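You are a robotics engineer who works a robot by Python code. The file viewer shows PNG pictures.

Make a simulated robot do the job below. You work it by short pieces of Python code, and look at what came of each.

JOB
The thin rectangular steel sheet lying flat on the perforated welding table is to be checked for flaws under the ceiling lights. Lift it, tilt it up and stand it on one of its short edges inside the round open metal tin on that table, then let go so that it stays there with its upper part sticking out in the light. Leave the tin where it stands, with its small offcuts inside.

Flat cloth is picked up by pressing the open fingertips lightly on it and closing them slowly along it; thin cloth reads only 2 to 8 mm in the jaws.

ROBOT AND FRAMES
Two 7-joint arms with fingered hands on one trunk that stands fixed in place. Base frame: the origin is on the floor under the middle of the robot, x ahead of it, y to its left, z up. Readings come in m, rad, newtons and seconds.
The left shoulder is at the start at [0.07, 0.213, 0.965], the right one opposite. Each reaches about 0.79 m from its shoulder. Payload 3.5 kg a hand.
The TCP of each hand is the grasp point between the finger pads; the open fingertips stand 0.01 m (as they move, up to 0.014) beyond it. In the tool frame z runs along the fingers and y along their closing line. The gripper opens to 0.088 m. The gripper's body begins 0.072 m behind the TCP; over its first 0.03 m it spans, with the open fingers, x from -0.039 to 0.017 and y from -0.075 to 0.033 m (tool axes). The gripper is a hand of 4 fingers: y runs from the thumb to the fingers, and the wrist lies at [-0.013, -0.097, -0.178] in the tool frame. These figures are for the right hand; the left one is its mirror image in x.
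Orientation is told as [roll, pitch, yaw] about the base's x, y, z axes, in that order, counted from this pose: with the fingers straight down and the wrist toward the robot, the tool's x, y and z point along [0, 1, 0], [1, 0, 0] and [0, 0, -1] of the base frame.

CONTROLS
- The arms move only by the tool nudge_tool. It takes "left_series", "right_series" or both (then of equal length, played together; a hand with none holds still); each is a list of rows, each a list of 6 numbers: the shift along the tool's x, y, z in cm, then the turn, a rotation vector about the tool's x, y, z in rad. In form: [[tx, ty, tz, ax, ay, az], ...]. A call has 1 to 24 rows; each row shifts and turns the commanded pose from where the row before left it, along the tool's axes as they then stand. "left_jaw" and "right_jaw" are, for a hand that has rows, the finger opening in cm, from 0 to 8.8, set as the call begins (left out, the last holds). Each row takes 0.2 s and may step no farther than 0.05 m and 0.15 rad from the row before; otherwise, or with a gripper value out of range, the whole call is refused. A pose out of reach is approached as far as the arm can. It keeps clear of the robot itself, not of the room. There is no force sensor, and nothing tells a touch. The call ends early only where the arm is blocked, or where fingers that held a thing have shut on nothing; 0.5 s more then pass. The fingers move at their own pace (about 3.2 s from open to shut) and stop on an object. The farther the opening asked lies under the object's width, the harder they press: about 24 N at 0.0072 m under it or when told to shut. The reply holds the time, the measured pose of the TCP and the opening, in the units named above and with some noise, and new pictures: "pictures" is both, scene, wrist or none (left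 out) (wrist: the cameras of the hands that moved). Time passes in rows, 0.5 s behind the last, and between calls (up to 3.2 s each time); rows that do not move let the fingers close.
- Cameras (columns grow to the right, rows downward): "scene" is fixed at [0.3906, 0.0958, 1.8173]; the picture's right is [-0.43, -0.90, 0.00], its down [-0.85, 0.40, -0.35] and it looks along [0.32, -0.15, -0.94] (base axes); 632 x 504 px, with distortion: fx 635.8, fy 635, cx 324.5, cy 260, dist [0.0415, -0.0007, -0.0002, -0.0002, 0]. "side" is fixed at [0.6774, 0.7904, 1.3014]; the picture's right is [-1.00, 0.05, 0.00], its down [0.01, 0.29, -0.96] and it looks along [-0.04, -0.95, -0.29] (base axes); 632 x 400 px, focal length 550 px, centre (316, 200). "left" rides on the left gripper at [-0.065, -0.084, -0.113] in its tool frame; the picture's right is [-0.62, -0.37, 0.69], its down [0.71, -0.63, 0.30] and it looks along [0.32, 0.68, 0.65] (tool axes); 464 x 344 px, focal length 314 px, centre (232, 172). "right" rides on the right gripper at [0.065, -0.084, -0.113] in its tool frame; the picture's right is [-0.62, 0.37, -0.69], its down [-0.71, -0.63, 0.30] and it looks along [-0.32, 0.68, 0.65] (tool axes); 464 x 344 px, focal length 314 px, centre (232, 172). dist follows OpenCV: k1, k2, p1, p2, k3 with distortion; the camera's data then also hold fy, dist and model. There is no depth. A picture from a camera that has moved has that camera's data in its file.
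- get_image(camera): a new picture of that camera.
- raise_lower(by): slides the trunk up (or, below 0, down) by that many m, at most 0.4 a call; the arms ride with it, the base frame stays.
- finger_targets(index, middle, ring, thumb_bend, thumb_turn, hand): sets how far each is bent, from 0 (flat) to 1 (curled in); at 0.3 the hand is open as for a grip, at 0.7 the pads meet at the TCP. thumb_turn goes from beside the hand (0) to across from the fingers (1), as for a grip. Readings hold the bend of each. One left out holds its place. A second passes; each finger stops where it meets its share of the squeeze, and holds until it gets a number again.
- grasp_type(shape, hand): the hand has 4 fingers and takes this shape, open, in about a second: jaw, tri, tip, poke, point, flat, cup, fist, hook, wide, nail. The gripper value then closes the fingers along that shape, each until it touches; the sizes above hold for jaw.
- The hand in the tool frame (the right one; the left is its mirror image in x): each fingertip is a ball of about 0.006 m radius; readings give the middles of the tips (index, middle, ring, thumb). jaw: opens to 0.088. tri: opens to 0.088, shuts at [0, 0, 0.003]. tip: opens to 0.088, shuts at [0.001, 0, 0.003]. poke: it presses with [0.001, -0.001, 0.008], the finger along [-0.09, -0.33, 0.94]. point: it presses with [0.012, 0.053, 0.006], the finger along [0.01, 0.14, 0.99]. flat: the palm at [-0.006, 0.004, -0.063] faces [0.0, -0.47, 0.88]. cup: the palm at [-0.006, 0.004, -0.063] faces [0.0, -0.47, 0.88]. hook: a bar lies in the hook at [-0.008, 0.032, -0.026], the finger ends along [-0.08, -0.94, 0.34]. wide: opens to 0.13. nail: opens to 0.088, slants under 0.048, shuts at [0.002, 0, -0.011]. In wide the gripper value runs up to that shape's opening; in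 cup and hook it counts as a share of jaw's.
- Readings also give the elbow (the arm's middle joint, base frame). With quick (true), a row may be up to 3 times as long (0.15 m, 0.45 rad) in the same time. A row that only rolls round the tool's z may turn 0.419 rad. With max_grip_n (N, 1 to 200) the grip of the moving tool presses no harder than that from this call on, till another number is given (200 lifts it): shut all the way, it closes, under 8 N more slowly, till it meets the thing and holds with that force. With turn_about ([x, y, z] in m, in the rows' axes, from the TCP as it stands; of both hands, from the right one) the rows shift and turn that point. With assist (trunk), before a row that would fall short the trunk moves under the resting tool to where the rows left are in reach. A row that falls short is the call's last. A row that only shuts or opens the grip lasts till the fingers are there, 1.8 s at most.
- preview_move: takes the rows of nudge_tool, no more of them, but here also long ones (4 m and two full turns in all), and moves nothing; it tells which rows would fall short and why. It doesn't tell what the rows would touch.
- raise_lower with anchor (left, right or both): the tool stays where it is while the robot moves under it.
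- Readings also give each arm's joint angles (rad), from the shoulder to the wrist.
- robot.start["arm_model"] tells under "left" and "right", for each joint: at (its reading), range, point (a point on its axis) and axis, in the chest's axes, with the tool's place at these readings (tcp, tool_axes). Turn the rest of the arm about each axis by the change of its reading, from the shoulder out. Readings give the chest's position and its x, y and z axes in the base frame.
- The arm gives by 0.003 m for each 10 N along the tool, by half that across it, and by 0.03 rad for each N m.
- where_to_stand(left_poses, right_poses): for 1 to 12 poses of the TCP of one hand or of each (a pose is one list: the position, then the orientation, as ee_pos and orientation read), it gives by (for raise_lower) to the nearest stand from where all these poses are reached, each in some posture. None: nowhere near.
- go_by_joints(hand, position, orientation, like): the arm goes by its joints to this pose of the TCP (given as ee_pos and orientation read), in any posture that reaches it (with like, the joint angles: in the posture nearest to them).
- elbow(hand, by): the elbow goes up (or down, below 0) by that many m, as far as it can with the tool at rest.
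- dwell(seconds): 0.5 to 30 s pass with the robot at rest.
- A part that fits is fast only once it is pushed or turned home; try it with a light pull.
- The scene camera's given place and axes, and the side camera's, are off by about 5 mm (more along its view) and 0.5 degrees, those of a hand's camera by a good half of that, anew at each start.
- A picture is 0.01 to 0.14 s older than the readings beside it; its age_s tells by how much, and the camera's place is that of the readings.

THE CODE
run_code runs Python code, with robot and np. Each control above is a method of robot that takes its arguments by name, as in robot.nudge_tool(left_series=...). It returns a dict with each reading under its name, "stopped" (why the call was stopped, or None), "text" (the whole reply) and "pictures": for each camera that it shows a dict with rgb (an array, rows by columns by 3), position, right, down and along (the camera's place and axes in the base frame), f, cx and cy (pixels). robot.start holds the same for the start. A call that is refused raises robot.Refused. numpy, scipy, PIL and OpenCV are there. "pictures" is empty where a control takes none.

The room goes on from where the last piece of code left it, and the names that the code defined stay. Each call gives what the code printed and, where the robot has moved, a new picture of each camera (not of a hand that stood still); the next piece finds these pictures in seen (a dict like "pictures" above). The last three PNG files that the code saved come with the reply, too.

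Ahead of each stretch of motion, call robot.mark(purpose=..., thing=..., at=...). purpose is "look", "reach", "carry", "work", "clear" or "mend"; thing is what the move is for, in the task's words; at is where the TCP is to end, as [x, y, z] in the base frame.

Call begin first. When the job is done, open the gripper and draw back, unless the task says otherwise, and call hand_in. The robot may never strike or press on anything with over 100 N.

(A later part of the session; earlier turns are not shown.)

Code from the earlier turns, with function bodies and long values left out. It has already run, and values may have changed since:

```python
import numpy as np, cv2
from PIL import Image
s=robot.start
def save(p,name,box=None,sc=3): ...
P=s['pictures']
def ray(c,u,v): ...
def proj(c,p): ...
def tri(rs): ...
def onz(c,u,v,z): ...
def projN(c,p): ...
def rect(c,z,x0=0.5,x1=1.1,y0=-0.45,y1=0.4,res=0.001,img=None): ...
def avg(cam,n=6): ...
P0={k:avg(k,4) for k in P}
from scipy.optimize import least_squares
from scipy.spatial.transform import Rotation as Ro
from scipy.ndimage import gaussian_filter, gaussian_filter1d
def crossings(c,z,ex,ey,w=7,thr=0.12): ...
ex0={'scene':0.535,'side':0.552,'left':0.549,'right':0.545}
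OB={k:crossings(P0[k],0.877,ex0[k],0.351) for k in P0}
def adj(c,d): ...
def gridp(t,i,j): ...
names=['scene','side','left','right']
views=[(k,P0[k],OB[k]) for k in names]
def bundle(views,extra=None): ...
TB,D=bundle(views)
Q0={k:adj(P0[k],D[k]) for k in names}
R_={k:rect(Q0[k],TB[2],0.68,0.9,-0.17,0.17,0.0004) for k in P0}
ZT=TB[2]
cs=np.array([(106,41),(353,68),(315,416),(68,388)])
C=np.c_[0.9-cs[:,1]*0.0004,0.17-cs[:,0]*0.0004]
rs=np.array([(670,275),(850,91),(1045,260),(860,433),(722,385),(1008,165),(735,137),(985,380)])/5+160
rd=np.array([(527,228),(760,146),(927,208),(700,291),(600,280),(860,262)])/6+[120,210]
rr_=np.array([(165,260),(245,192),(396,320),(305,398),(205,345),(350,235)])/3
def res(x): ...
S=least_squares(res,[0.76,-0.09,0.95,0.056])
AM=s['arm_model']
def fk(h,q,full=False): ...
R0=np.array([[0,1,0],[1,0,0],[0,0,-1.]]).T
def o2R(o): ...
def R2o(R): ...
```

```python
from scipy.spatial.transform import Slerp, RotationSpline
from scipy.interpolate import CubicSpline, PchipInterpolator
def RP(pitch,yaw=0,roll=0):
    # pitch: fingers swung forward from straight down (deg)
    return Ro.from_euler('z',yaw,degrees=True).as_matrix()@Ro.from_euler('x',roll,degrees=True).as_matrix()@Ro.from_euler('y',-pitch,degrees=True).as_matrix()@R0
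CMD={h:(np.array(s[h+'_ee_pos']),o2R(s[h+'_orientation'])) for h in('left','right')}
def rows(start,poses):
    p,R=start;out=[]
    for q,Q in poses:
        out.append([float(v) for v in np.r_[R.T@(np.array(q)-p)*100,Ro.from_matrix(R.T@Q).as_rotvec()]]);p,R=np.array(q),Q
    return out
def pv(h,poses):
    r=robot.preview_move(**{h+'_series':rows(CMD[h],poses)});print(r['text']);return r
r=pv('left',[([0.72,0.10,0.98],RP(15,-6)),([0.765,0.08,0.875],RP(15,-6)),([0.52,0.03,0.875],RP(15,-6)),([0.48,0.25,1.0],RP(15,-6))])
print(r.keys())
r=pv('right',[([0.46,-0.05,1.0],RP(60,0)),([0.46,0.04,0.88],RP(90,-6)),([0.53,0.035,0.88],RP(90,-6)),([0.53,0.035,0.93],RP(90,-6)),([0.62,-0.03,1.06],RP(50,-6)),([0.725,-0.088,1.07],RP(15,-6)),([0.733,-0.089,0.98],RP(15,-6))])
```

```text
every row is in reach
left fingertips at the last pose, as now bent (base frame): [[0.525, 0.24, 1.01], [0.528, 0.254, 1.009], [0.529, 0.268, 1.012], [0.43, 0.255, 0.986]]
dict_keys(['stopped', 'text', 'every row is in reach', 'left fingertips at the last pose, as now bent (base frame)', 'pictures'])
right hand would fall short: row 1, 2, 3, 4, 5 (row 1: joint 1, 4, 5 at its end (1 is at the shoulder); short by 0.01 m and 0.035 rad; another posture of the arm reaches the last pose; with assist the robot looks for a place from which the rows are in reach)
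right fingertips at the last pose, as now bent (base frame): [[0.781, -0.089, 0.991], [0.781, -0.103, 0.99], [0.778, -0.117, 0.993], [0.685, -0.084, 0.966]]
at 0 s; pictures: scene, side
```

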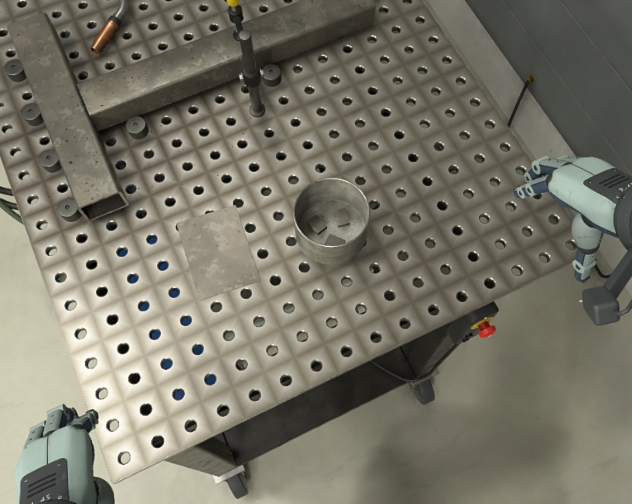

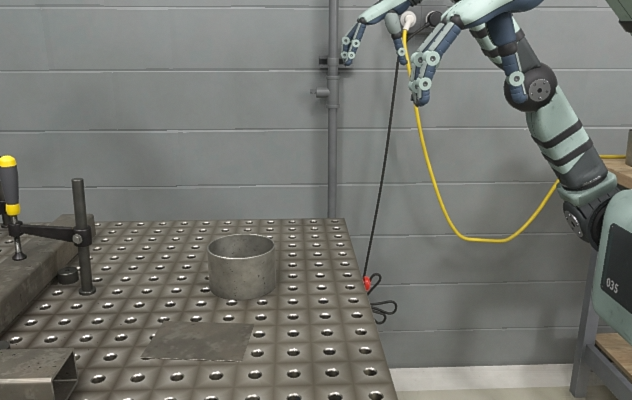

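```python
CH=np.array(s['chest position'])
def ik(h,p,R,dz=0,q0=None,n=8,w=0.002):
    lo,hi=np.array(AM[h]['range']).T; mid=(lo+hi)/2; best=None; rng=np.random.default_rng(0)
    def res(q):
        a,B=fk(h,q); return np.r_[a+CH+[0.004,0,dz]-p,0.2*Ro.from_matrix(B@R.T).as_rotvec(),w*((q-mid)/(hi-lo)*2)**3]
    for i in range(n if q0 is None else 1):
        S=least_squares(res,np.clip(q0,lo+1e-3,hi-1e-3) if q0 is not None else lo+(hi-lo)*rng.uniform(.15,.85,7),bounds=(lo,hi),max_nfev=60)
        if best is None or S.cost<best.cost: best=S
    q=best.x; return q,np.linalg.norm(best.fun[:6]),np.min(np.minimum(q-lo,hi-q)),fk(h,q,True)[2][3]+CH+[0,0,dz]
np.set_printoptions(precision=3,suppress=True,linewidth=160)
for y in(0.04,-0.04):
  for yaw in(-6,15,35,55):
    for dz in(0,-0.12):
        q,e,m,el=ik('right',np.array([0.53,y,0.88]),RP(90,yaw),dz,n=3);print(y,yaw,dz,q,round(e,4),round(m,2),el)
```

```text
0.04 -6 0 [ 0.642 -0.065  1.756  1.4   -1.466 -0.107 -3.002] 0.0307 0.0 [ 0.249 -0.166  0.734]
0.04 -6 -0.12 [ 1.04   0.085  1.626  1.642 -1.466  0.28  -3.002] 0.0601 0.0 [ 0.326 -0.209  0.697]
0.04 15 0 [ 0.624  0.219  1.797  1.797 -1.142  0.014 -2.98 ] 0.0 0.02 [ 0.247 -0.25   0.731]
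0.04 15 -0.12 [ 1.178  0.244  1.495  1.945 -1.466  0.5   -3.002] 0.0033 0.0 [ 0.339 -0.256  0.732]
0.04 35 0 [ 0.82   0.451  1.648  1.815 -1.015 -0.009 -2.514] 0.0 0.45 [ 0.274 -0.316  0.777]
0.04 35 -0.12 [ 1.156  0.498  1.606  2.008 -1.003  0.349 -2.479] 0.0 0.46 [ 0.32  -0.329  0.737]
0.04 55 0 [ 0.981  0.552  1.549  1.689 -0.909 -0.235 -2.059] 0.0 0.56 [ 0.29  -0.343  0.817]
0.04 55 -0.12 [ 1.337  0.625  1.462  1.879 -0.871  0.065 -1.941] 0.0 0.6 [ 0.318 -0.362  0.783]
-0.04 -6 0 [ 0.657  0.251  1.726  1.711 -1.466 -0.028 -3.002] 0.0286 0.0 [ 0.252 -0.259  0.736]
-0.04 -6 -0.12 [ 2.269  0.136  0.726  2.148  0.002  2.007 -0.793] 0.0159 0.0 [ 0.308 -0.234  1.019]
-0.04 15 0 [ 0.59   0.479  1.848  1.966 -1.113  0.016 -2.879] 0.0 0.12 [ 0.229 -0.324  0.742]
-0.04 15 -0.12 [ 0.879  0.492  1.862  2.167 -1.122  0.391 -2.987] 0.0001 0.02 [ 0.285 -0.328  0.678]
-0.04 35 0 [ 0.799  0.7    1.677  1.921 -1.005 -0.077 -2.387] 0.0 0.46 [ 0.247 -0.381  0.797]
-0.04 35 -0.12 [ 1.181  0.781  1.582  2.118 -0.975  0.27  -2.316] 0.0 0.4 [ 0.282 -0.4    0.759]
-0.04 55 0 [ 0.952  0.767  1.588  1.749 -0.918 -0.346 -1.944] 0.0 0.55 [ 0.259 -0.397  0.831]
-0.04 55 -0.12 [ 1.344  0.863  1.452  1.94  -0.869 -0.066 -1.821] 0.0 0.57 [ 0.277 -0.418  0.794]
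at 0 s; pictures: none, as the robot has not moved
```

```python
for y in(0.06,0.12):
  for yaw in(-15,-25,-35):
    for dz in(0,0.08):
        q,e,m,el=ik('left',np.array([0.53,y,0.88]),RP(90,yaw),dz,n=3);print(y,yaw,dz,q,round(e,4),round(m,2),el)
def Rd(d): return Ro.from_euler('y',d,degrees=True).as_matrix()
print(RP(90,-10)@Rd(-20)-RP(90,-30))
for yaw in(-22,-30,-38):
    print('--',yaw)
    r=pv('left',[([0.72,0.10,0.98],RP(15,-6)),([0.765,0.085,0.875],RP(15,-6)),([0.52,0.11,0.875],RP(15,-18)),([0.48,0.12,0.90],RP(30,-22)),([0.46,0.14,0.88],RP(90,yaw)),([0.53,0.11,0.88],RP(90,yaw)),([0.53,0.11,0.93],RP(90,yaw)),([0.62,0.02,1.06],RP(50,-12)@Rd(-15)),([0.72,-0.085,1.065],RP(18,-8)@Rd(-15)),([0.727,-0.087,0.98],RP(18,-8)@Rd(-15))])
```

```text
0.06 -15 0 [ 0.583  0.545  1.86   1.994 -1.11   0.012 -2.84 ] 0.0 0.16 [0.223 0.342 0.748]
0.06 -15 0.08 [ 0.433  0.473  1.891  1.756 -1.118 -0.217 -2.719] 0.0 0.28 [0.193 0.323 0.8  ]
0.06 -25 0 [ 0.688  0.67   1.768  1.98  -1.058 -0.018 -2.591] 0.0 0.41 [0.232 0.374 0.777]
0.06 -25 0.08 [ 0.514  0.579  1.82   1.745 -1.071 -0.249 -2.515] 0.0 0.4 [0.205 0.351 0.821]
0.06 -35 0 [ 0.794  0.759  1.684  1.933 -1.007 -0.099 -2.346] 0.0 0.46 [0.238 0.395 0.804]
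0.06 -35 0.08 [ 0.597  0.653  1.759  1.701 -1.026 -0.324 -2.308] 0.0 0.44 [0.216 0.369 0.841]
0.12 -15 0 [ 0.566  0.74   1.887  2.047 -1.114 -0.006 -2.694] 0.0 0.31 [0.204 0.392 0.771]
0.12 -15 0.08 [ 0.403  0.639  1.937  1.807 -1.123 -0.233 -2.597] 0.0 0.34 [0.178 0.367 0.817]
0.12 -25 0 [ 0.674  0.854  1.788  2.009 -1.067 -0.067 -2.442] 0.0 0.4 [0.209 0.417 0.801]
0.12 -25 0.08 [ 0.483  0.734  1.866  1.772 -1.082 -0.291 -2.387] 0.0 0.38 [0.187 0.39  0.839]
0.12 -35 0 [ 0.775  0.924  1.706  1.94  -1.021 -0.174 -2.203] 0.0 0.44 [0.213 0.431 0.825]
0.12 -35 0.08 [ 0.56   0.792  1.812  1.706 -1.043 -0.389 -2.179] 0.0 0.42 [0.196 0.403 0.857]
[[ 0.  0.  0.]
 [ 0.  0.  0.]
 [-0. -0.  0.]]
-- -22
left hand would fall short: row 5, 9 (row 5: joint 4 at its end (1 is at the shoulder); short by 0.03 m and 0.89 rad; another posture of the arm reaches the last pose; with assist the robot looks for a place from which the rows are in reach)
left fingertips at the last pose, as now bent (base frame): [[0.771, -0.099, 0.994], [0.775, -0.086, 0.99], [0.777, -0.072, 0.989], [0.678, -0.081, 0.963]]
-- -30
left hand would fall short: row 5, 9 (row 5: joint 4 at its end (1 is at the shoulder); short by 0.03 m and 0.855 rad; another posture of the arm reaches the last pose; with assist the robot looks for a place from which the rows are in reach)
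left fingertips at the last pose, as now bent (base frame): [[0.771, -0.099, 0.994], [0.775, -0.086, 0.99], [0.777, -0.072, 0.989], [0.678, -0.081, 0.963]]
-- -38
left hand would fall short: row 5, 9 (row 5: joint 4 at its end (1 is at the shoulder); short by 0.027 m and 0.82 rad; another posture of the arm reaches the last pose; with assist the robot looks for a place from which the rows are in reach)
left fingertips at the last pose, as now bent (base frame): [[0.771, -0.099, 0.994], [0.775, -0.086, 0.99], [0.777, -0.072, 0.989], [0.678, -0.081, 0.963]]
at 0 s; pictures: scene, side
```

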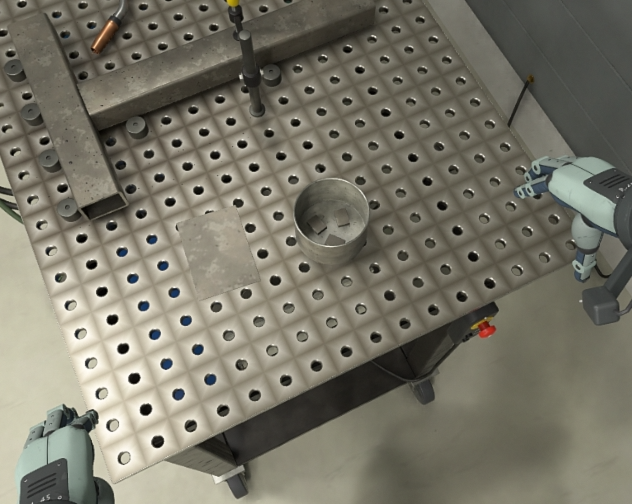

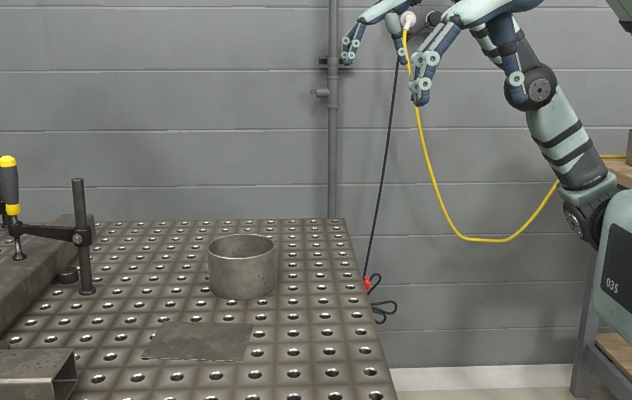

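```python
def pvz(h,poses,dz=0):
    r=robot.preview_move(**{h+'_series':rows(CMD[h],[(np.array(p)-[0,0,dz],R) for p,R in poses])});return r['text'].split('\n')[0]
for dz in(0.08,0.13,0.18):
  for yaw in(-25,-35):
    print('--',dz,yaw,pvz('left',[([0.70,0.10,0.98],RP(20,-6)),([0.76,0.085,0.87],RP(20,-6)),([0.52,0.11,0.87],RP(20,-18)),([0.49,0.12,0.89],RP(30,-22)),([0.465,0.13,0.885],RP(55,yaw)),([0.47,0.13,0.88],RP(75,yaw)),([0.495,0.125,0.88],RP(90,yaw)),([0.53,0.11,0.88],RP(90,yaw)),([0.53,0.11,0.93],RP(90,yaw)),([0.62,0.02,1.06],RP(50,-12)@Rd(-15)),([0.72,-0.085,1.075],RP(18,-8)@Rd(-15)),([0.727,-0.087,0.98],RP(18,-8)@Rd(-15))],dz))
```

```text
-- 0.08 -25 left hand would fall short: row 11 (row 11: the arm can't take that pose from this posture; short by 0.009 m and 0.035 rad; another posture of the arm reaches the last pose; with assist the robot looks for a place from which the rows are in reach)
-- 0.08 -35 left hand would fall short: row 11 (row 11: the arm is stretched; short by 0.008 m and 0.035 rad; another posture of the arm reaches the last pose; with assist the robot looks for a place from which the rows are in reach)
-- 0.13 -25 every row is in reach
-- 0.13 -35 every row is in reach
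-- 0.18 -25 every row is in reach
-- 0.18 -35 every row is in reach
at 0 s; pictures: scene, side
```

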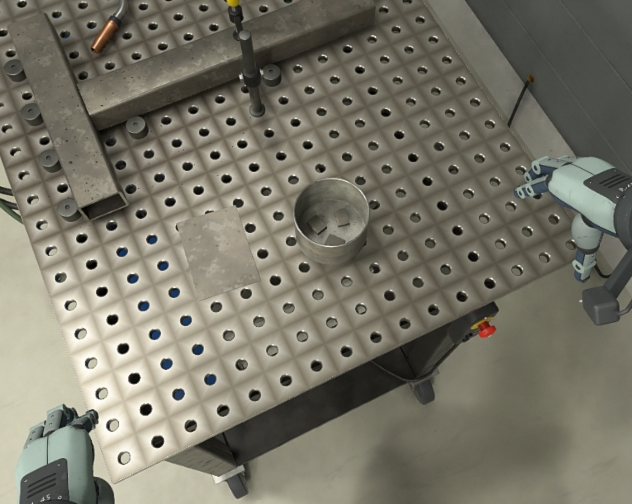

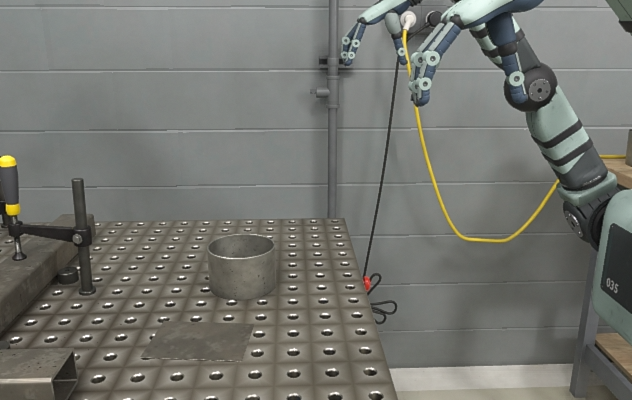

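```python
B0=np.array([0.759,-0.0916,0])
def ins(tilt,de,zb,yaw=-6,L=0.105):
    Rs=RP(tilt,yaw); return (B0+[0,0,zb]-L*Rs[:,2],Rs@Rd(de))
for dz in(0.13,0.18):
  for tilt in(4,8,12,15):
    print('L',dz,tilt,pvz('left',[([0.70,0.10,0.98],RP(20,-6)),([0.76,0.085,0.87],RP(20,-6)),([0.52,0.11,0.87],RP(20,-18)),([0.49,0.12,0.89],RP(30,-22)),([0.465,0.13,0.885],RP(55,-30)),([0.47,0.13,0.88],RP(75,-30)),([0.53,0.11,0.88],RP(90,-30)),([0.53,0.11,0.93],RP(90,-30)),([0.62,0.02,1.06],RP(50,-12)@Rd(-15)),ins(tilt,-20,0.97),ins(tilt,-20,0.88)],dz)[:130])
    print('R',dz,tilt,pvz('right',[([0.49,-0.10,1.08],RP(40,20)),([0.46,-0.02,0.92],RP(75,28)),([0.47,0.02,0.88],RP(90,28)),([0.53,0.05,0.88],RP(90,28)),([0.53,0.05,0.93],RP(90,28)),([0.62,-0.02,1.06],RP(50,5)@Rd(20)),ins(tilt,20,0.97),ins(tilt,20,0.88)],dz)[:130])
```

```text
L 0.13 4 left hand would fall short: row 10, 11 (row 10: the arm is stretched; short by 0.036 m and 0.175 rad; no clear posture reaches the
R 0.13 4 right hand would fall short: row 7 (row 7: the arm can't take that pose from this posture; short by 0.015 m and 0.087 rad; another
L 0.13 8 left hand would fall short: row 10, 11 (row 10: the arm is stretched; short by 0.03 m and 0.122 rad; no clear posture reaches the 
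R 0.13 8 every row is in reach
L 0.13 12 left hand would fall short: row 10 (row 10: the arm is stretched; short by 0.018 m and 0.07 rad; another posture of the arm reache
R 0.13 12 every row is in reach
L 0.13 15 left hand would fall short: row 10 (row 10: the arm is stretched; short by 0.008 m and 0.035 rad; another posture of the arm reach
R 0.13 15 every row is in reach
L 0.18 4 left hand would fall short: row 10, 11 (row 10: joint 3 at its end (1 is at the shoulder); short by 0.03 m and 0.14 rad; no clear 
R 0.18 4 right hand would fall short: row 7 (row 7: the arm can't take that pose from this posture; short by 0.005 m and 0.035 rad; another
L 0.18 8 left hand would fall short: row 10, 11 (row 10: joint 3 at its end (1 is at the shoulder); short by 0.02 m and 0.087 rad; no clear
R 0.18 8 every row is in reach
L 0.18 12 left hand would fall short: row 10, 11 (row 10: joint 3 at its end (1 is at the shoulder); short by 0.008 m and 0.035 rad; another
R 0.18 12 every row is in reach
L 0.18 15 every row is in reach
R 0.18 15 every row is in reach
at 0 s; pictures: scene, side
```

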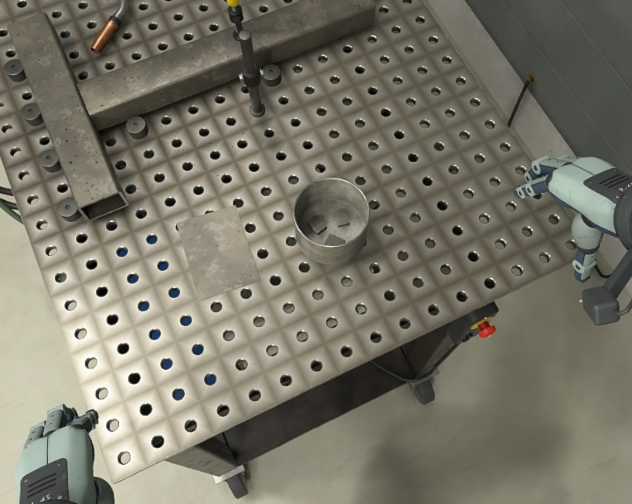

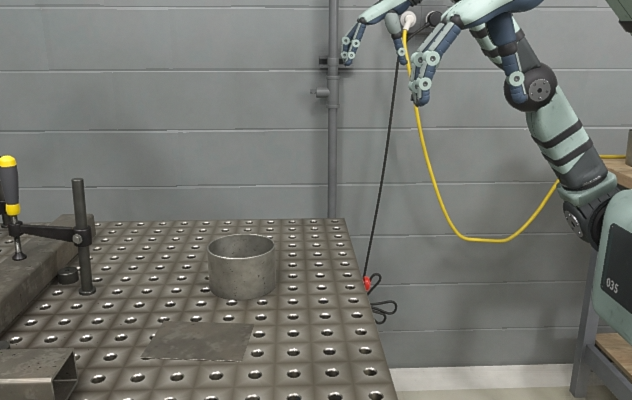

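```python
robot.mark(purpose='reach',thing='steel sheet',at=[0.77,0.085,0.87])
r=robot.raise_lower(by=0.14,anchor='both');print(r['stopped'])
r=robot.finger_targets(thumb_turn=0,thumb_bend=0.2,hand='left');print(r['text'])
def sync(r,hs=('left','right')):
    for h in hs: CMD[h]=(np.array(r[h+'_ee_pos']),o2R(r[h+'_orientation']))
sync(r)
```

```text
None
time_s: 4.7
left_ee_pos: [0.4986, 0.2577, 1.2448]
left_orientation: [0.001, 0.0, 0.0]
left_finger_gap: 0.1037
left_shape: fingers
left_bend: [0.3, 0.3, 0.3, 0.34, 0.48]
left_fingertips: [[-0.0053, 0.0488, 0.0016], [0.0098, 0.0499, 0.003], [0.0232, 0.0497, -0.0003], [-0.061, -0.0534, -0.0207]]
left_joint angles: [2.969, 0.417, 0.572, 1.419, 1.044, -0.757, -0.714]
left_elbow: [0.1406, 0.317, 1.3707]
right_ee_pos: [0.5225, -0.209, 1.2559]
right_orientation: [0.0, 0.003, -0.003]
right_finger_gap: 0.0876
right_shape: jaw
right_bend: [0.3, 0.3, 0.3, 0.3, 0.97]
right_fingertips: [[0.0044, 0.0487, 0.0023], [-0.0092, 0.0506, 0.0028], [-0.0233, 0.05, -0.0006], [-0.0002, -0.0501, 0.0013]]
right_joint angles: [2.934, 0.236, 0.487, 1.333, 0.853, -0.864, -0.541]
right_elbow: [0.1556, -0.2694, 1.3847]
trunk travel left (down, up): [-0.668, 0.172]
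chest position: [0.0034, -0.0, 1.1039]
chest axes: [[1.0, 0.0, -0.0024], [0.0, 1.0, -0.0003], [0.0024, 0.0003, 1.0]]
at 5 s; pictures: scene, left, side
```

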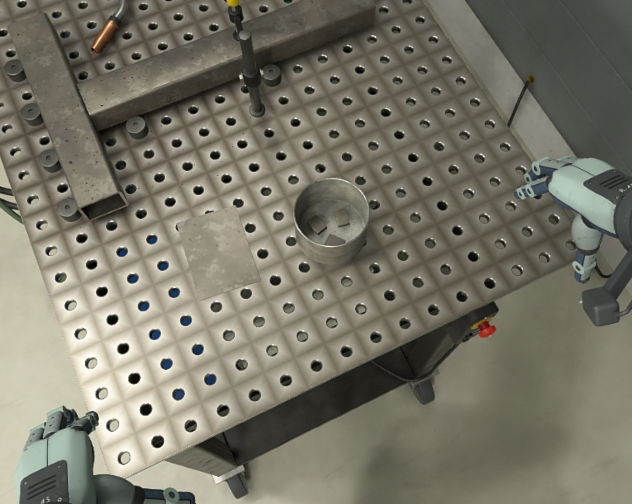

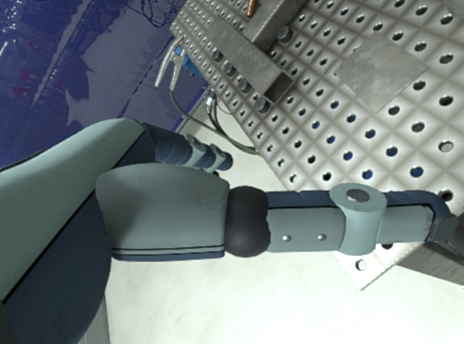

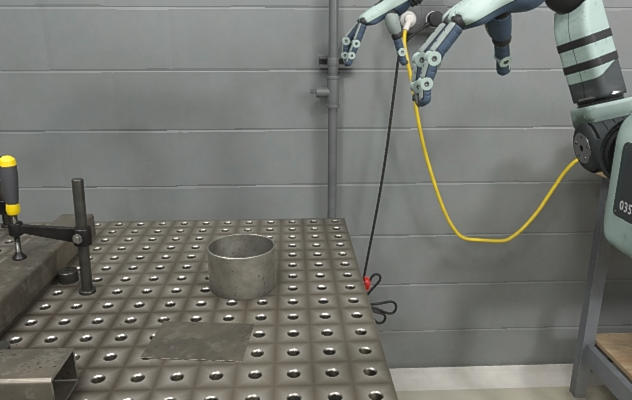

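```python
r=robot.get_image(camera='left');print(r['text']);save(r['pictures']['left'],'a.png',None,2)
r2=robot.get_image(camera='side');save(r2['pictures']['side'],'b.png',(320,0,632,160),4)
```

```text
taken
at 5 s; pictures: a.png, b.png
```

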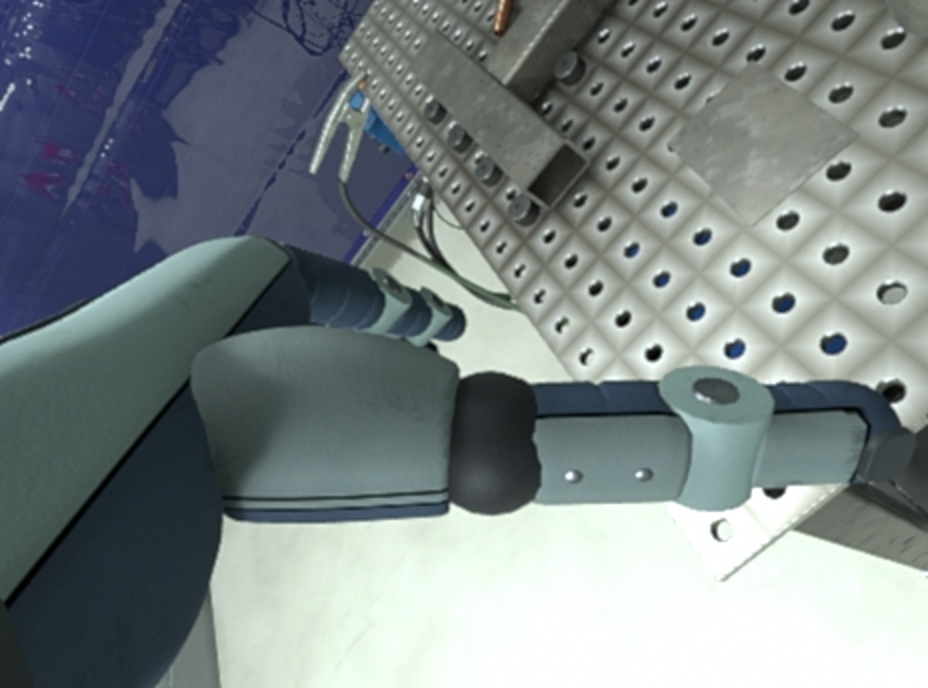

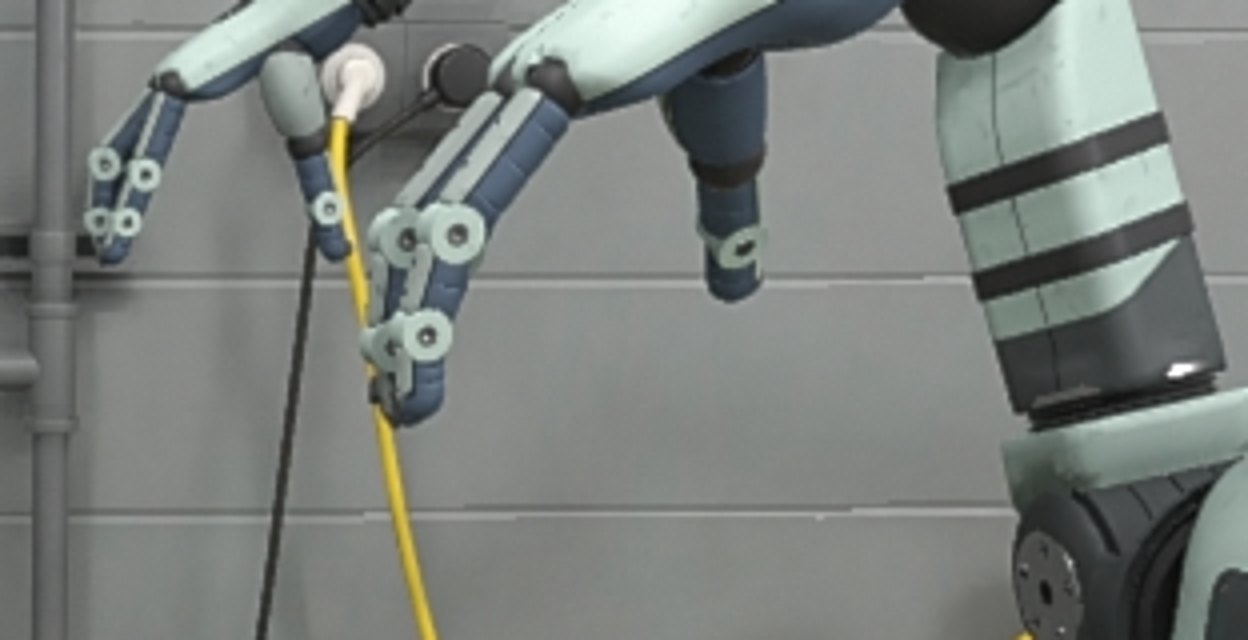

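```python
r=robot.finger_targets(thumb_turn=0,thumb_bend=0.0,hand='left')
def show(r,h):
    print('t',r['time_s'],'stopped',r['stopped'],'chest',r['chest position'])
    for k in['ee_pos','orientation','finger_gap','bend','fingertips','joint angles','elbow']: print(' ',h,k,r[h+'_'+k])
    p=np.array(r[h+'_ee_pos']);R=o2R(r[h+'_orientation'])
    print('  tips',(p+np.array(r[h+'_fingertips'])@R.T).round(4).tolist())
    print('  err mm',((p-CMD[h][0])*1000).round(1),'rot',Ro.from_matrix(R@CMD[h][1].T).as_rotvec())
show(r,'left')
```

```text
t 6.0 stopped None chest [0.0034, -0.0, 1.1039]
  left ee_pos [0.4986, 0.2575, 1.2452]
  left orientation [0.001, 0.0, 0.0]
  left finger_gap 0.1261
  left bend [0.3, 0.3, 0.3, 0.07, 0.07]
  left fingertips [[-0.0053, 0.0488, 0.0016], [0.0098, 0.0499, 0.003], [0.0232, 0.0497, -0.0003], [-0.0897, -0.0399, -0.0675]]
  left joint angles [2.969, 0.417, 0.572, 1.419, 1.044, -0.757, -0.714]
  left elbow [0.1406, 0.317, 1.3707]
  tips [[0.5474, 0.2522, 1.2436], [0.5485, 0.2673, 1.2422], [0.5483, 0.2807, 1.2455], [0.4587, 0.1677, 1.3126]]
  err mm [ 0.  -0.2  0.4] rot [0. 0. 0.]
at 6 s; pictures: scene, left, side
```

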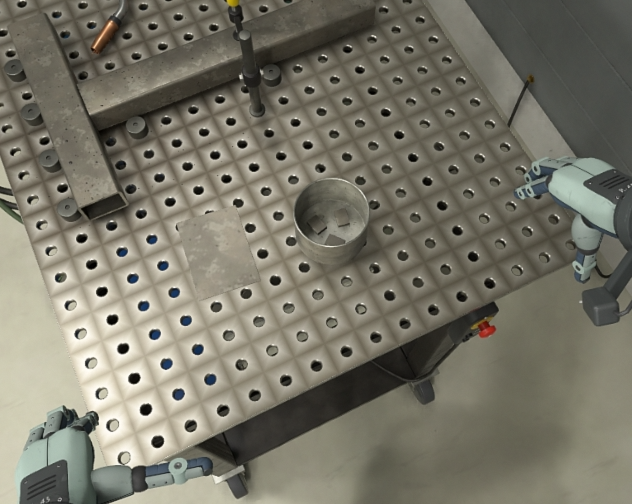

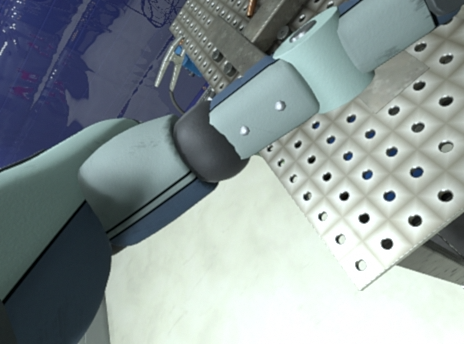

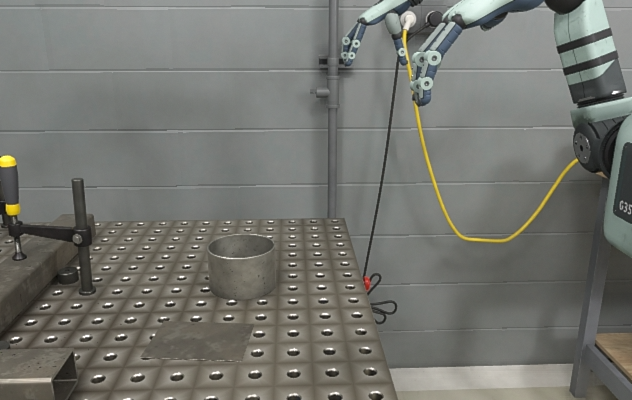

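```python
def path(start,wps,n=None,vmax=0.04,wmax=0.12,ease=(1,1)):
    ps=np.array([start[0]]+[w[0] for w in wps],float); Rs=Ro.from_matrix([start[1]]+[w[1] for w in wps])
    seg=[max(np.linalg.norm(ps[i+1]-ps[i])/vmax,(Rs[i].inv()*Rs[i+1]).magnitude()/wmax,1e-3) for i in range(len(wps))]
    t=np.r_[0,np.cumsum(seg)]; f=PchipInterpolator(t,ps)
    g=PchipInterpolator(t,(Rs[0].inv()*Rs).as_rotvec())
    if n is None: n=int(np.ceil(t[-1]+1.0*sum(ease)))
    w=np.ones(n)
    for k,v in enumerate((0.33,0.67)):
        if k<n:
            if ease[0]: w[k]=min(w[k],v)
            if ease[1]: w[-1-k]=min(w[-1-k],v)
    u=np.cumsum(w)/w.sum()*t[-1]
    return [(f(a),(Rs[0]*Ro.from_rotvec(g(a))).as_matrix()) for a in u]
def go(pl=None,pr=None,**kw):
    a={}
    if pl: a['left_series']=rows(CMD['left'],pl)
    if pr: a['right_series']=rows(CMD['right'],pr)
    t=robot.preview_move(**a)['text']
    if 'fall short' in t: raise Exception(t)
    r=robot.nudge_tool(**a,**kw)
    if pl: CMD['left']=pl[-1]; show(r,'left')
    if pr: CMD['right']=pr[-1]; show(r,'right')
    return r
TL=np.array([0.0022,0.0493,0.0023])
def Lp(x,y,h,yaw,pitch=20):
    R=RP(pitch,yaw,3.5); return (np.array([x,y,ZT+0.007+h])-R@TL,R)
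print(pvz('left',[Lp(0.74,0.15,0.16,-10,15),Lp(0.817,0.085,0.02,-12),Lp(0.817,0.085,-0.004,-12),Lp(0.574,0.045,-0.004,6),Lp(0.57,0.06,0.04,6),Lp(0.5,0.33,0.15,0)]))
print(pvz('right',[([0.49,-0.10,1.08],RP(40,20)),([0.46,-0.02,0.92],RP(75,28)),([0.47,0.01,0.88],RP(90,28)),([0.53,0.035,0.88],RP(90,28)),([0.53,0.035,0.93],RP(90,28)),([0.62,-0.02,1.06],RP(50,5)@Rd(16)),ins(8,16,0.97),ins(8,16,0.88)]))
pl=path(CMD['left'],[Lp(0.76,0.13,0.14,-10,16),Lp(0.817,0.085,0.018,-12)]);print(len(pl))
robot.mark(purpose='reach',thing='steel sheet',at=Lp(0.817,0.085,0,-12)[0].tolist())
r=go(pl)
```

```text
every row is in reach
right hand would fall short: row 2 (row 2: joint 4 at its end (1 is at the shoulder); short by 0.139 m and 0.489 rad; another posture of the arm reaches the last pose; with assist the robot looks for a place from which the rows are in reach)
15
t 10.2 stopped None chest [0.0036, 0.0007, 1.1048]
  left ee_pos [0.7721, 0.0944, 0.8886]
  left orientation [0.062, -0.345, -0.23]
  left finger_gap 0.1296
  left bend [0.3, 0.3, 0.3, 0.0, 0.03]
  left fingertips [[-0.0053, 0.0488, 0.0016], [0.0098, 0.0499, 0.003], [0.0232, 0.0497, -0.0003], [-0.0905, -0.0391, -0.0761]]
  left joint angles [1.777, 0.054, 0.613, 0.805, 0.258, 0.028, -0.625]
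  left elbow [0.3619, 0.2131, 1.1418]
  tips [[0.8163, 0.0787, 0.9033], [0.8209, 0.0932, 0.9032], [0.8223, 0.1064, 0.907], [0.6914, 0.0157, 0.9416]]
  err mm [1.5 0.9 0.2] rot [-0.002  0.004  0.001]
at 10 s; pictures: scene, left, side
```

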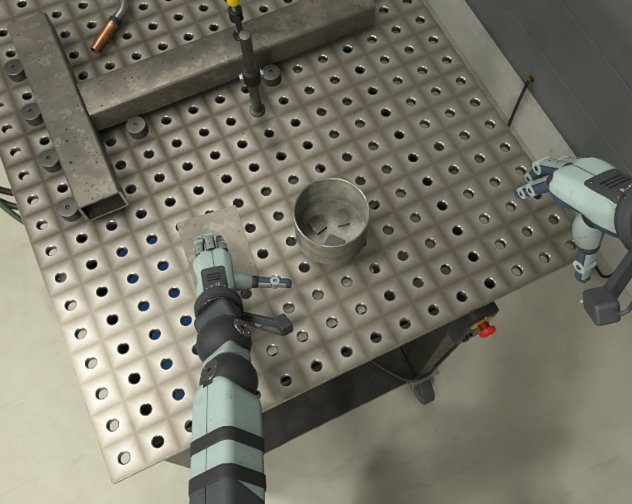

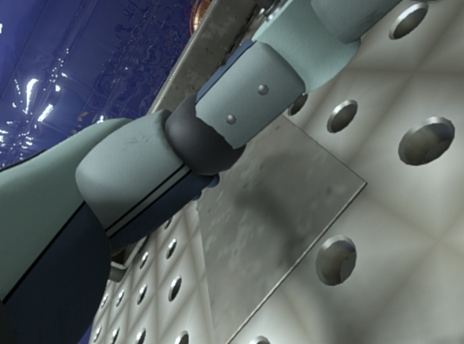

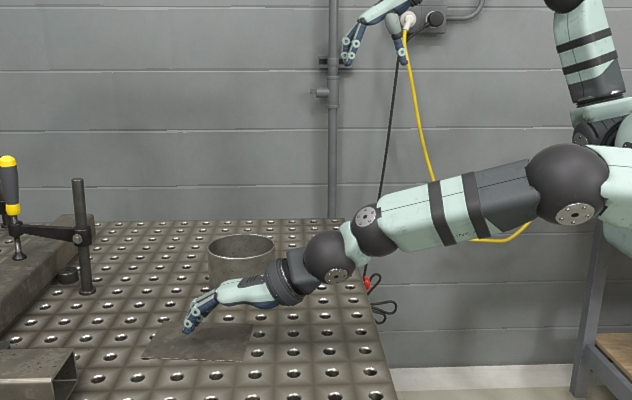

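```python
from PIL import ImageDraw
def over(c,name,box,sc,pts=(),lines=(),balls=()):
    im=Image.fromarray(c['rgb']).crop(box); im=im.resize((int(im.width*sc),int(im.height*sc)),Image.BICUBIC); d=ImageDraw.Draw(im)
    T=lambda p:(proj(c,p)-box[:2])*sc
    for p in pts: u=T(p); d.ellipse([*(u-2),*(u+2)],fill='red')
    for p in balls: u=T(p); q=0.006/((p-c['position'])@c['along'])*c['f']*sc; d.ellipse([*(u-q),*(u+q)],outline='yellow')
    for L in lines: d.line([tuple(T(p)) for p in L],fill='lime')
    im.save(name)
def tips(r,h): return np.array(r[h+'_ee_pos'])+np.array(r[h+'_fingertips'])@o2R(r[h+'_orientation']).T
P1={k:avg(k,3) for k in('side','left','scene')}
C3=np.c_[C,np.full(4,ZT+0.001)]
G=[gridp(TB,np.array(i+.5),np.array(j+.5)) for i in range(2,8) for j in range(2,8)]
th=np.linspace(0,2*np.pi,40); circ=np.c_[np.cos(th),np.sin(th),0*th]
over(adj(P1['side'],D['side']),'a.png',(130,280,270,380),9,pts=C3,balls=tips(r,'left'))
over(adj(P1['left'],D['left']),'b.png',(150,0,464,344),3.5,pts=C3,lines=[g+0.009*circ for g in G],balls=tips(r,'left')[:3])
```

```text
at 10 s; pictures: a.png, b.png
```

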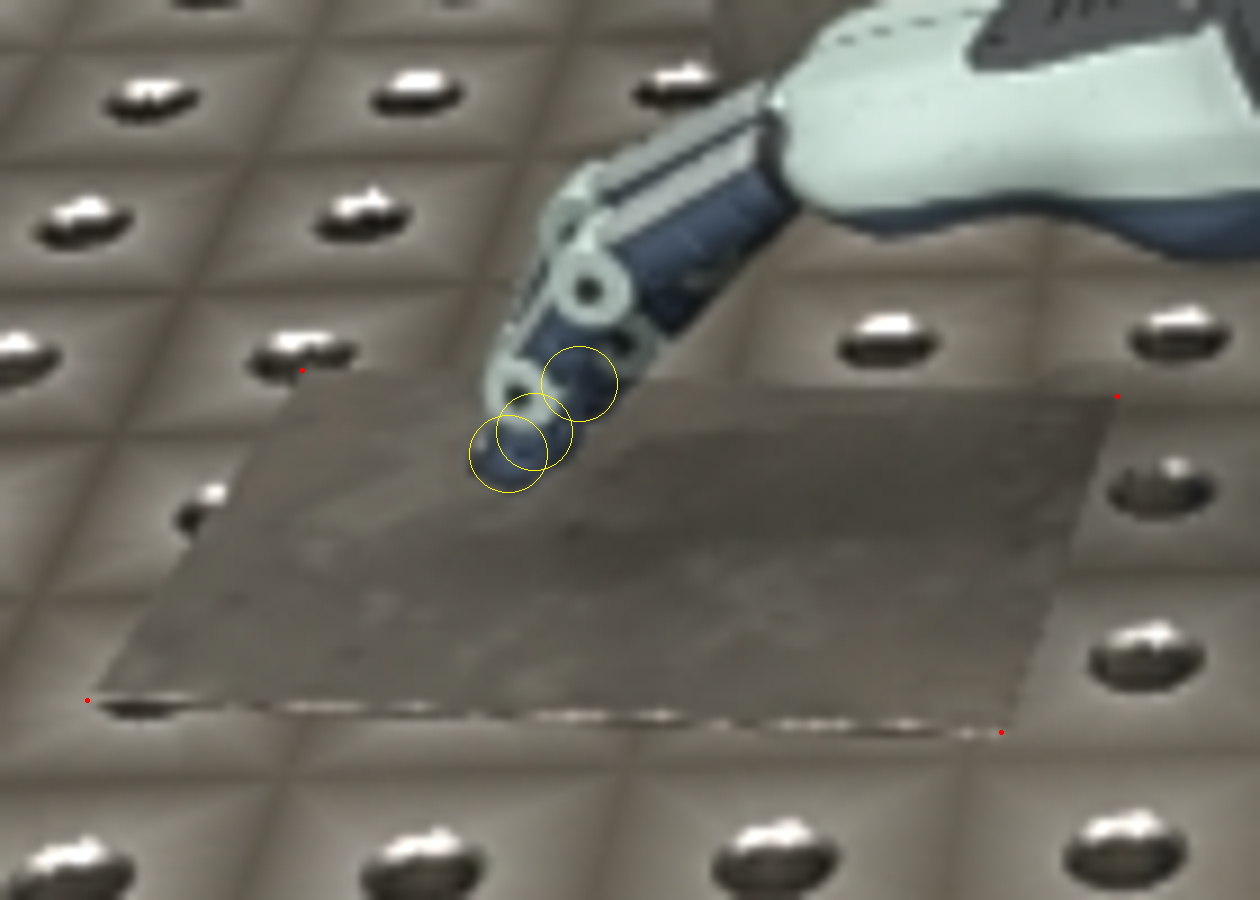

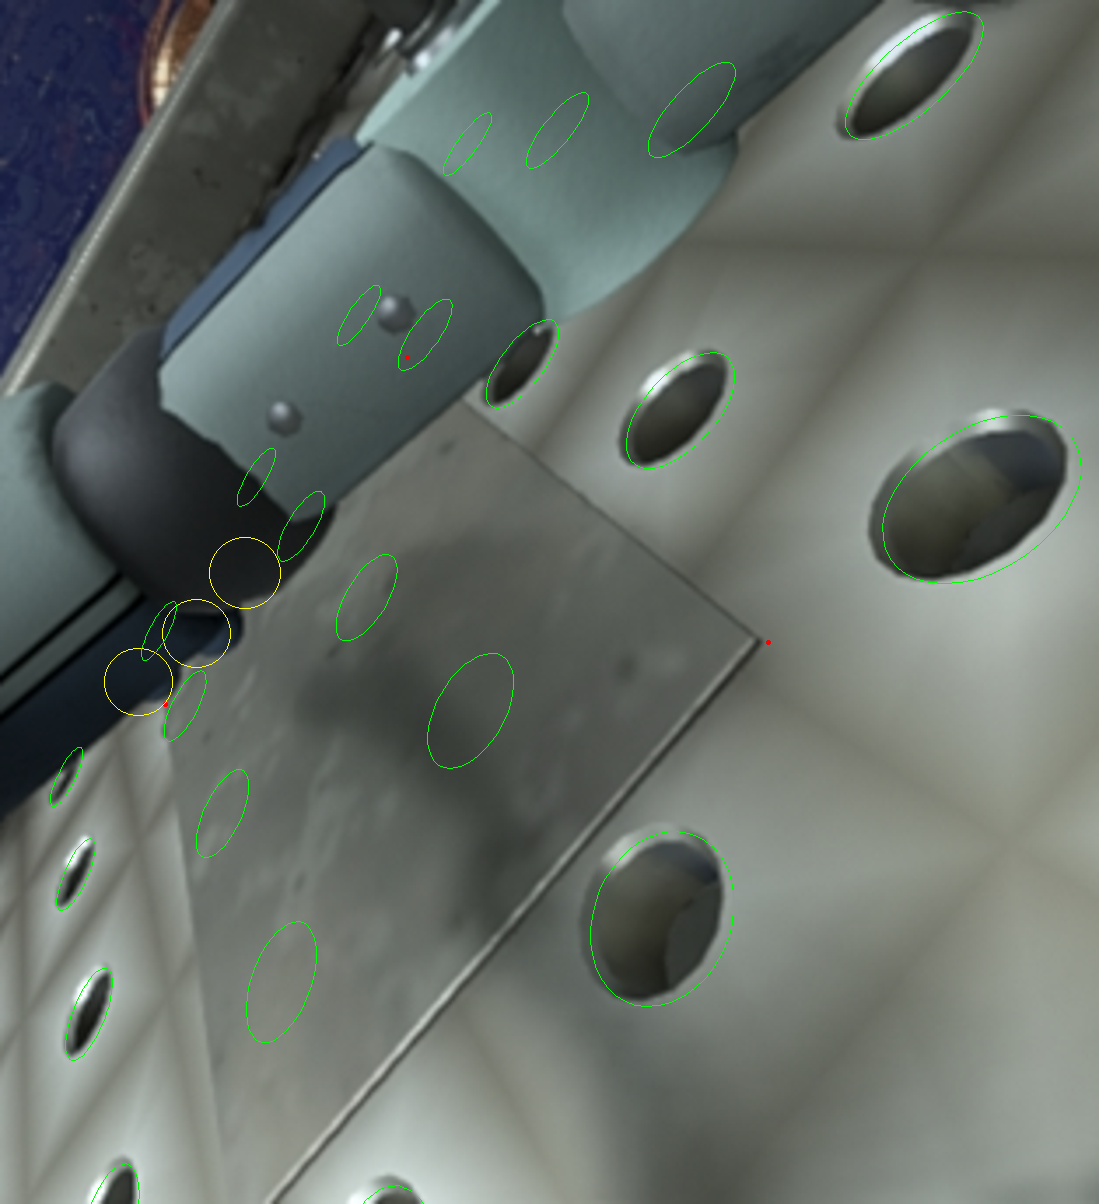

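```python
tail=[([0.48,0.01,0.88],RP(90,28)),([0.53,0.035,0.88],RP(90,28)),([0.53,0.035,0.93],RP(90,28)),([0.62,-0.02,1.06],RP(50,5)@Rd(16)),ins(8,16,0.97),ins(8,16,0.88)]
opts={'a':[([0.50,-0.12,1.05],RP(20,30)),([0.48,-0.03,0.92],RP(55,35))],
'b':[([0.52,-0.05,1.05],RP(25,25)),([0.49,0.0,0.93],RP(55,30))],
'c':[([0.52,-0.10,1.08],RP(30,45)),([0.48,-0.02,0.93],RP(65,45))],
'd':[([0.52,-0.10,1.08],RP(15,10)),([0.47,-0.02,0.90],RP(45,25))],
'e':[([0.52,-0.10,1.08],RP(40,20)),([0.49,0.0,0.92],RP(75,28))]}
for k,v in opts.items():
    pp=path(CMD['right'],v+tail[:1])
    print(k,len(pp),pvz('right',v+tail)[:150],'|',pvz('right',pp+tail[1:2])[:150])
```

```text
a 18 every row is in reach | every row is in reach
b 19 every row is in reach | every row is in reach
c 20 every row is in reach | every row is in reach
d 19 right hand would fall short: row 2 (row 2: the arm can't take that pose from this posture; short by 0.047 m and 0.14 rad; another posture of the arm r | right hand would fall short: row 11 (row 11: the arm can't take that pose from this posture; short by 0.024 m and 0.105 rad; another posture of the ar
e 16 every row is in reach | every row is in reach
at 10 s; pictures: scene, side
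```

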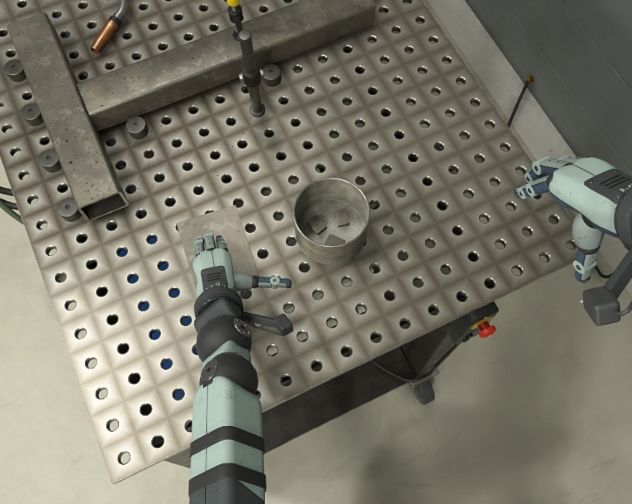

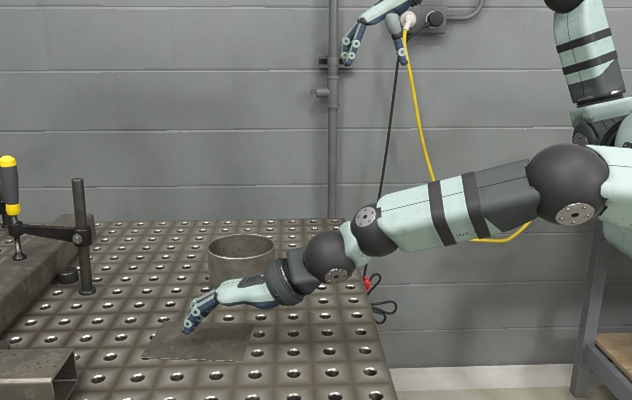

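```python
r=go([Lp(0.817,0.085,h,-12) for h in(0.012,0.005,0.001,-0.0015,-0.003)])
```

```text
t 11.7 stopped None chest [0.0025, -0.0001, 1.1053]
  left ee_pos [0.7707, 0.0936, 0.8719]
  left orientation [0.06, -0.353, -0.228]
  left finger_gap 0.1303
  left bend [0.29, 0.29, 0.3, 0.0, 0.03]
  left fingertips [[-0.004, 0.0498, 0.0027], [0.0102, 0.0507, 0.0032], [0.0232, 0.0497, -0.0003], [-0.0905, -0.0391, -0.0761]]
  left joint angles [1.728, 0.045, 0.602, 0.773, 0.232, 0.051, -0.627]
  left elbow [0.3688, 0.2105, 1.1288]
  tips [[0.8163, 0.0791, 0.8864], [0.8203, 0.0928, 0.887], [0.8208, 0.1057, 0.8907], [0.6898, 0.015, 0.9246]]
  err mm [0.1 0.1 4.5] rot [-0.006 -0.003  0.002]
at 12 s; pictures: scene, left, side
```

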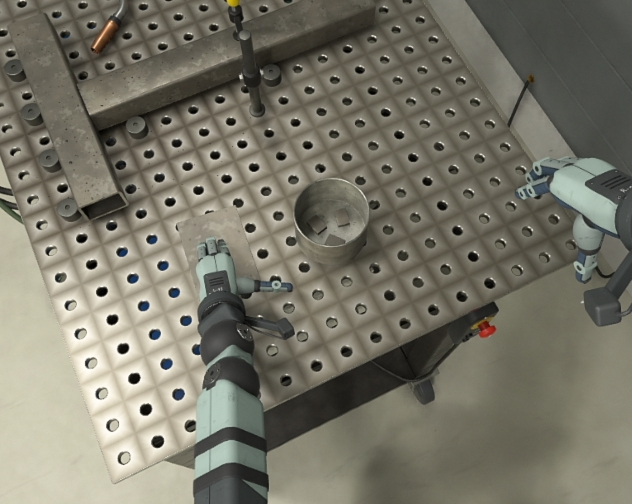

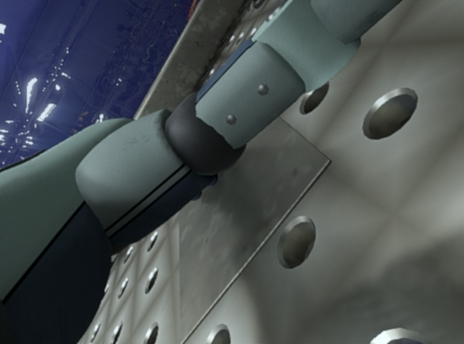

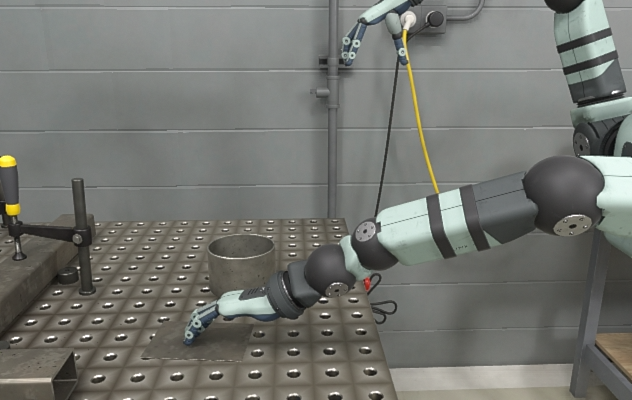

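```python
def dragp(a,h=-0.002): return Lp(0.817+a*(0.575-0.817),0.085+a*(0.045-0.085),h,-12+a*21)
robot.mark(purpose='work',thing='steel sheet',at=dragp(1)[0].tolist())
r=go([dragp(a) for a in(0.02,0.07,0.13,0.19,0.23)])
def top(name,x0=0.46,x1=0.9,y0=-0.17,y1=0.19,res=0.0005,z=None):
    c=adj(avg('scene',3),D['scene']); c2=adj(avg('side',3),D['side'])
    z=z or ZT+0.0015
    Image.fromarray(np.hstack([rect(c,z,x0,x1,y0,y1,res),rect(c2,z,x0,x1,y0,y1,res)])).save(name)
top('a.png')
```

```text
t 13.1 stopped None chest [0.0028, -0.0004, 1.1048]
  left ee_pos [0.7155, 0.0805, 0.8707]
  left orientation [0.067, -0.352, -0.149]
  left finger_gap 0.1304
  left bend [0.29, 0.29, 0.3, 0.0, 0.03]
  left fingertips [[-0.004, 0.0498, 0.0027], [0.0092, 0.0512, 0.0026], [0.0232, 0.0497, -0.0003], [-0.0905, -0.0391, -0.0761]]
  left joint angles [1.878, 0.122, 0.686, 1.218, 0.405, 0.356, -0.513]
  left elbow [0.3597, 0.2329, 1.1722]
  tips [[0.7622, 0.0696, 0.8851], [0.7651, 0.0825, 0.8865], [0.7644, 0.0965, 0.8896], [0.6412, -0.0048, 0.9228]]
  err mm [1.1 0.1 2.3] rot [ 0.001 -0.004 -0.001]
at 13 s; pictures: scene, left, side, a.png
```

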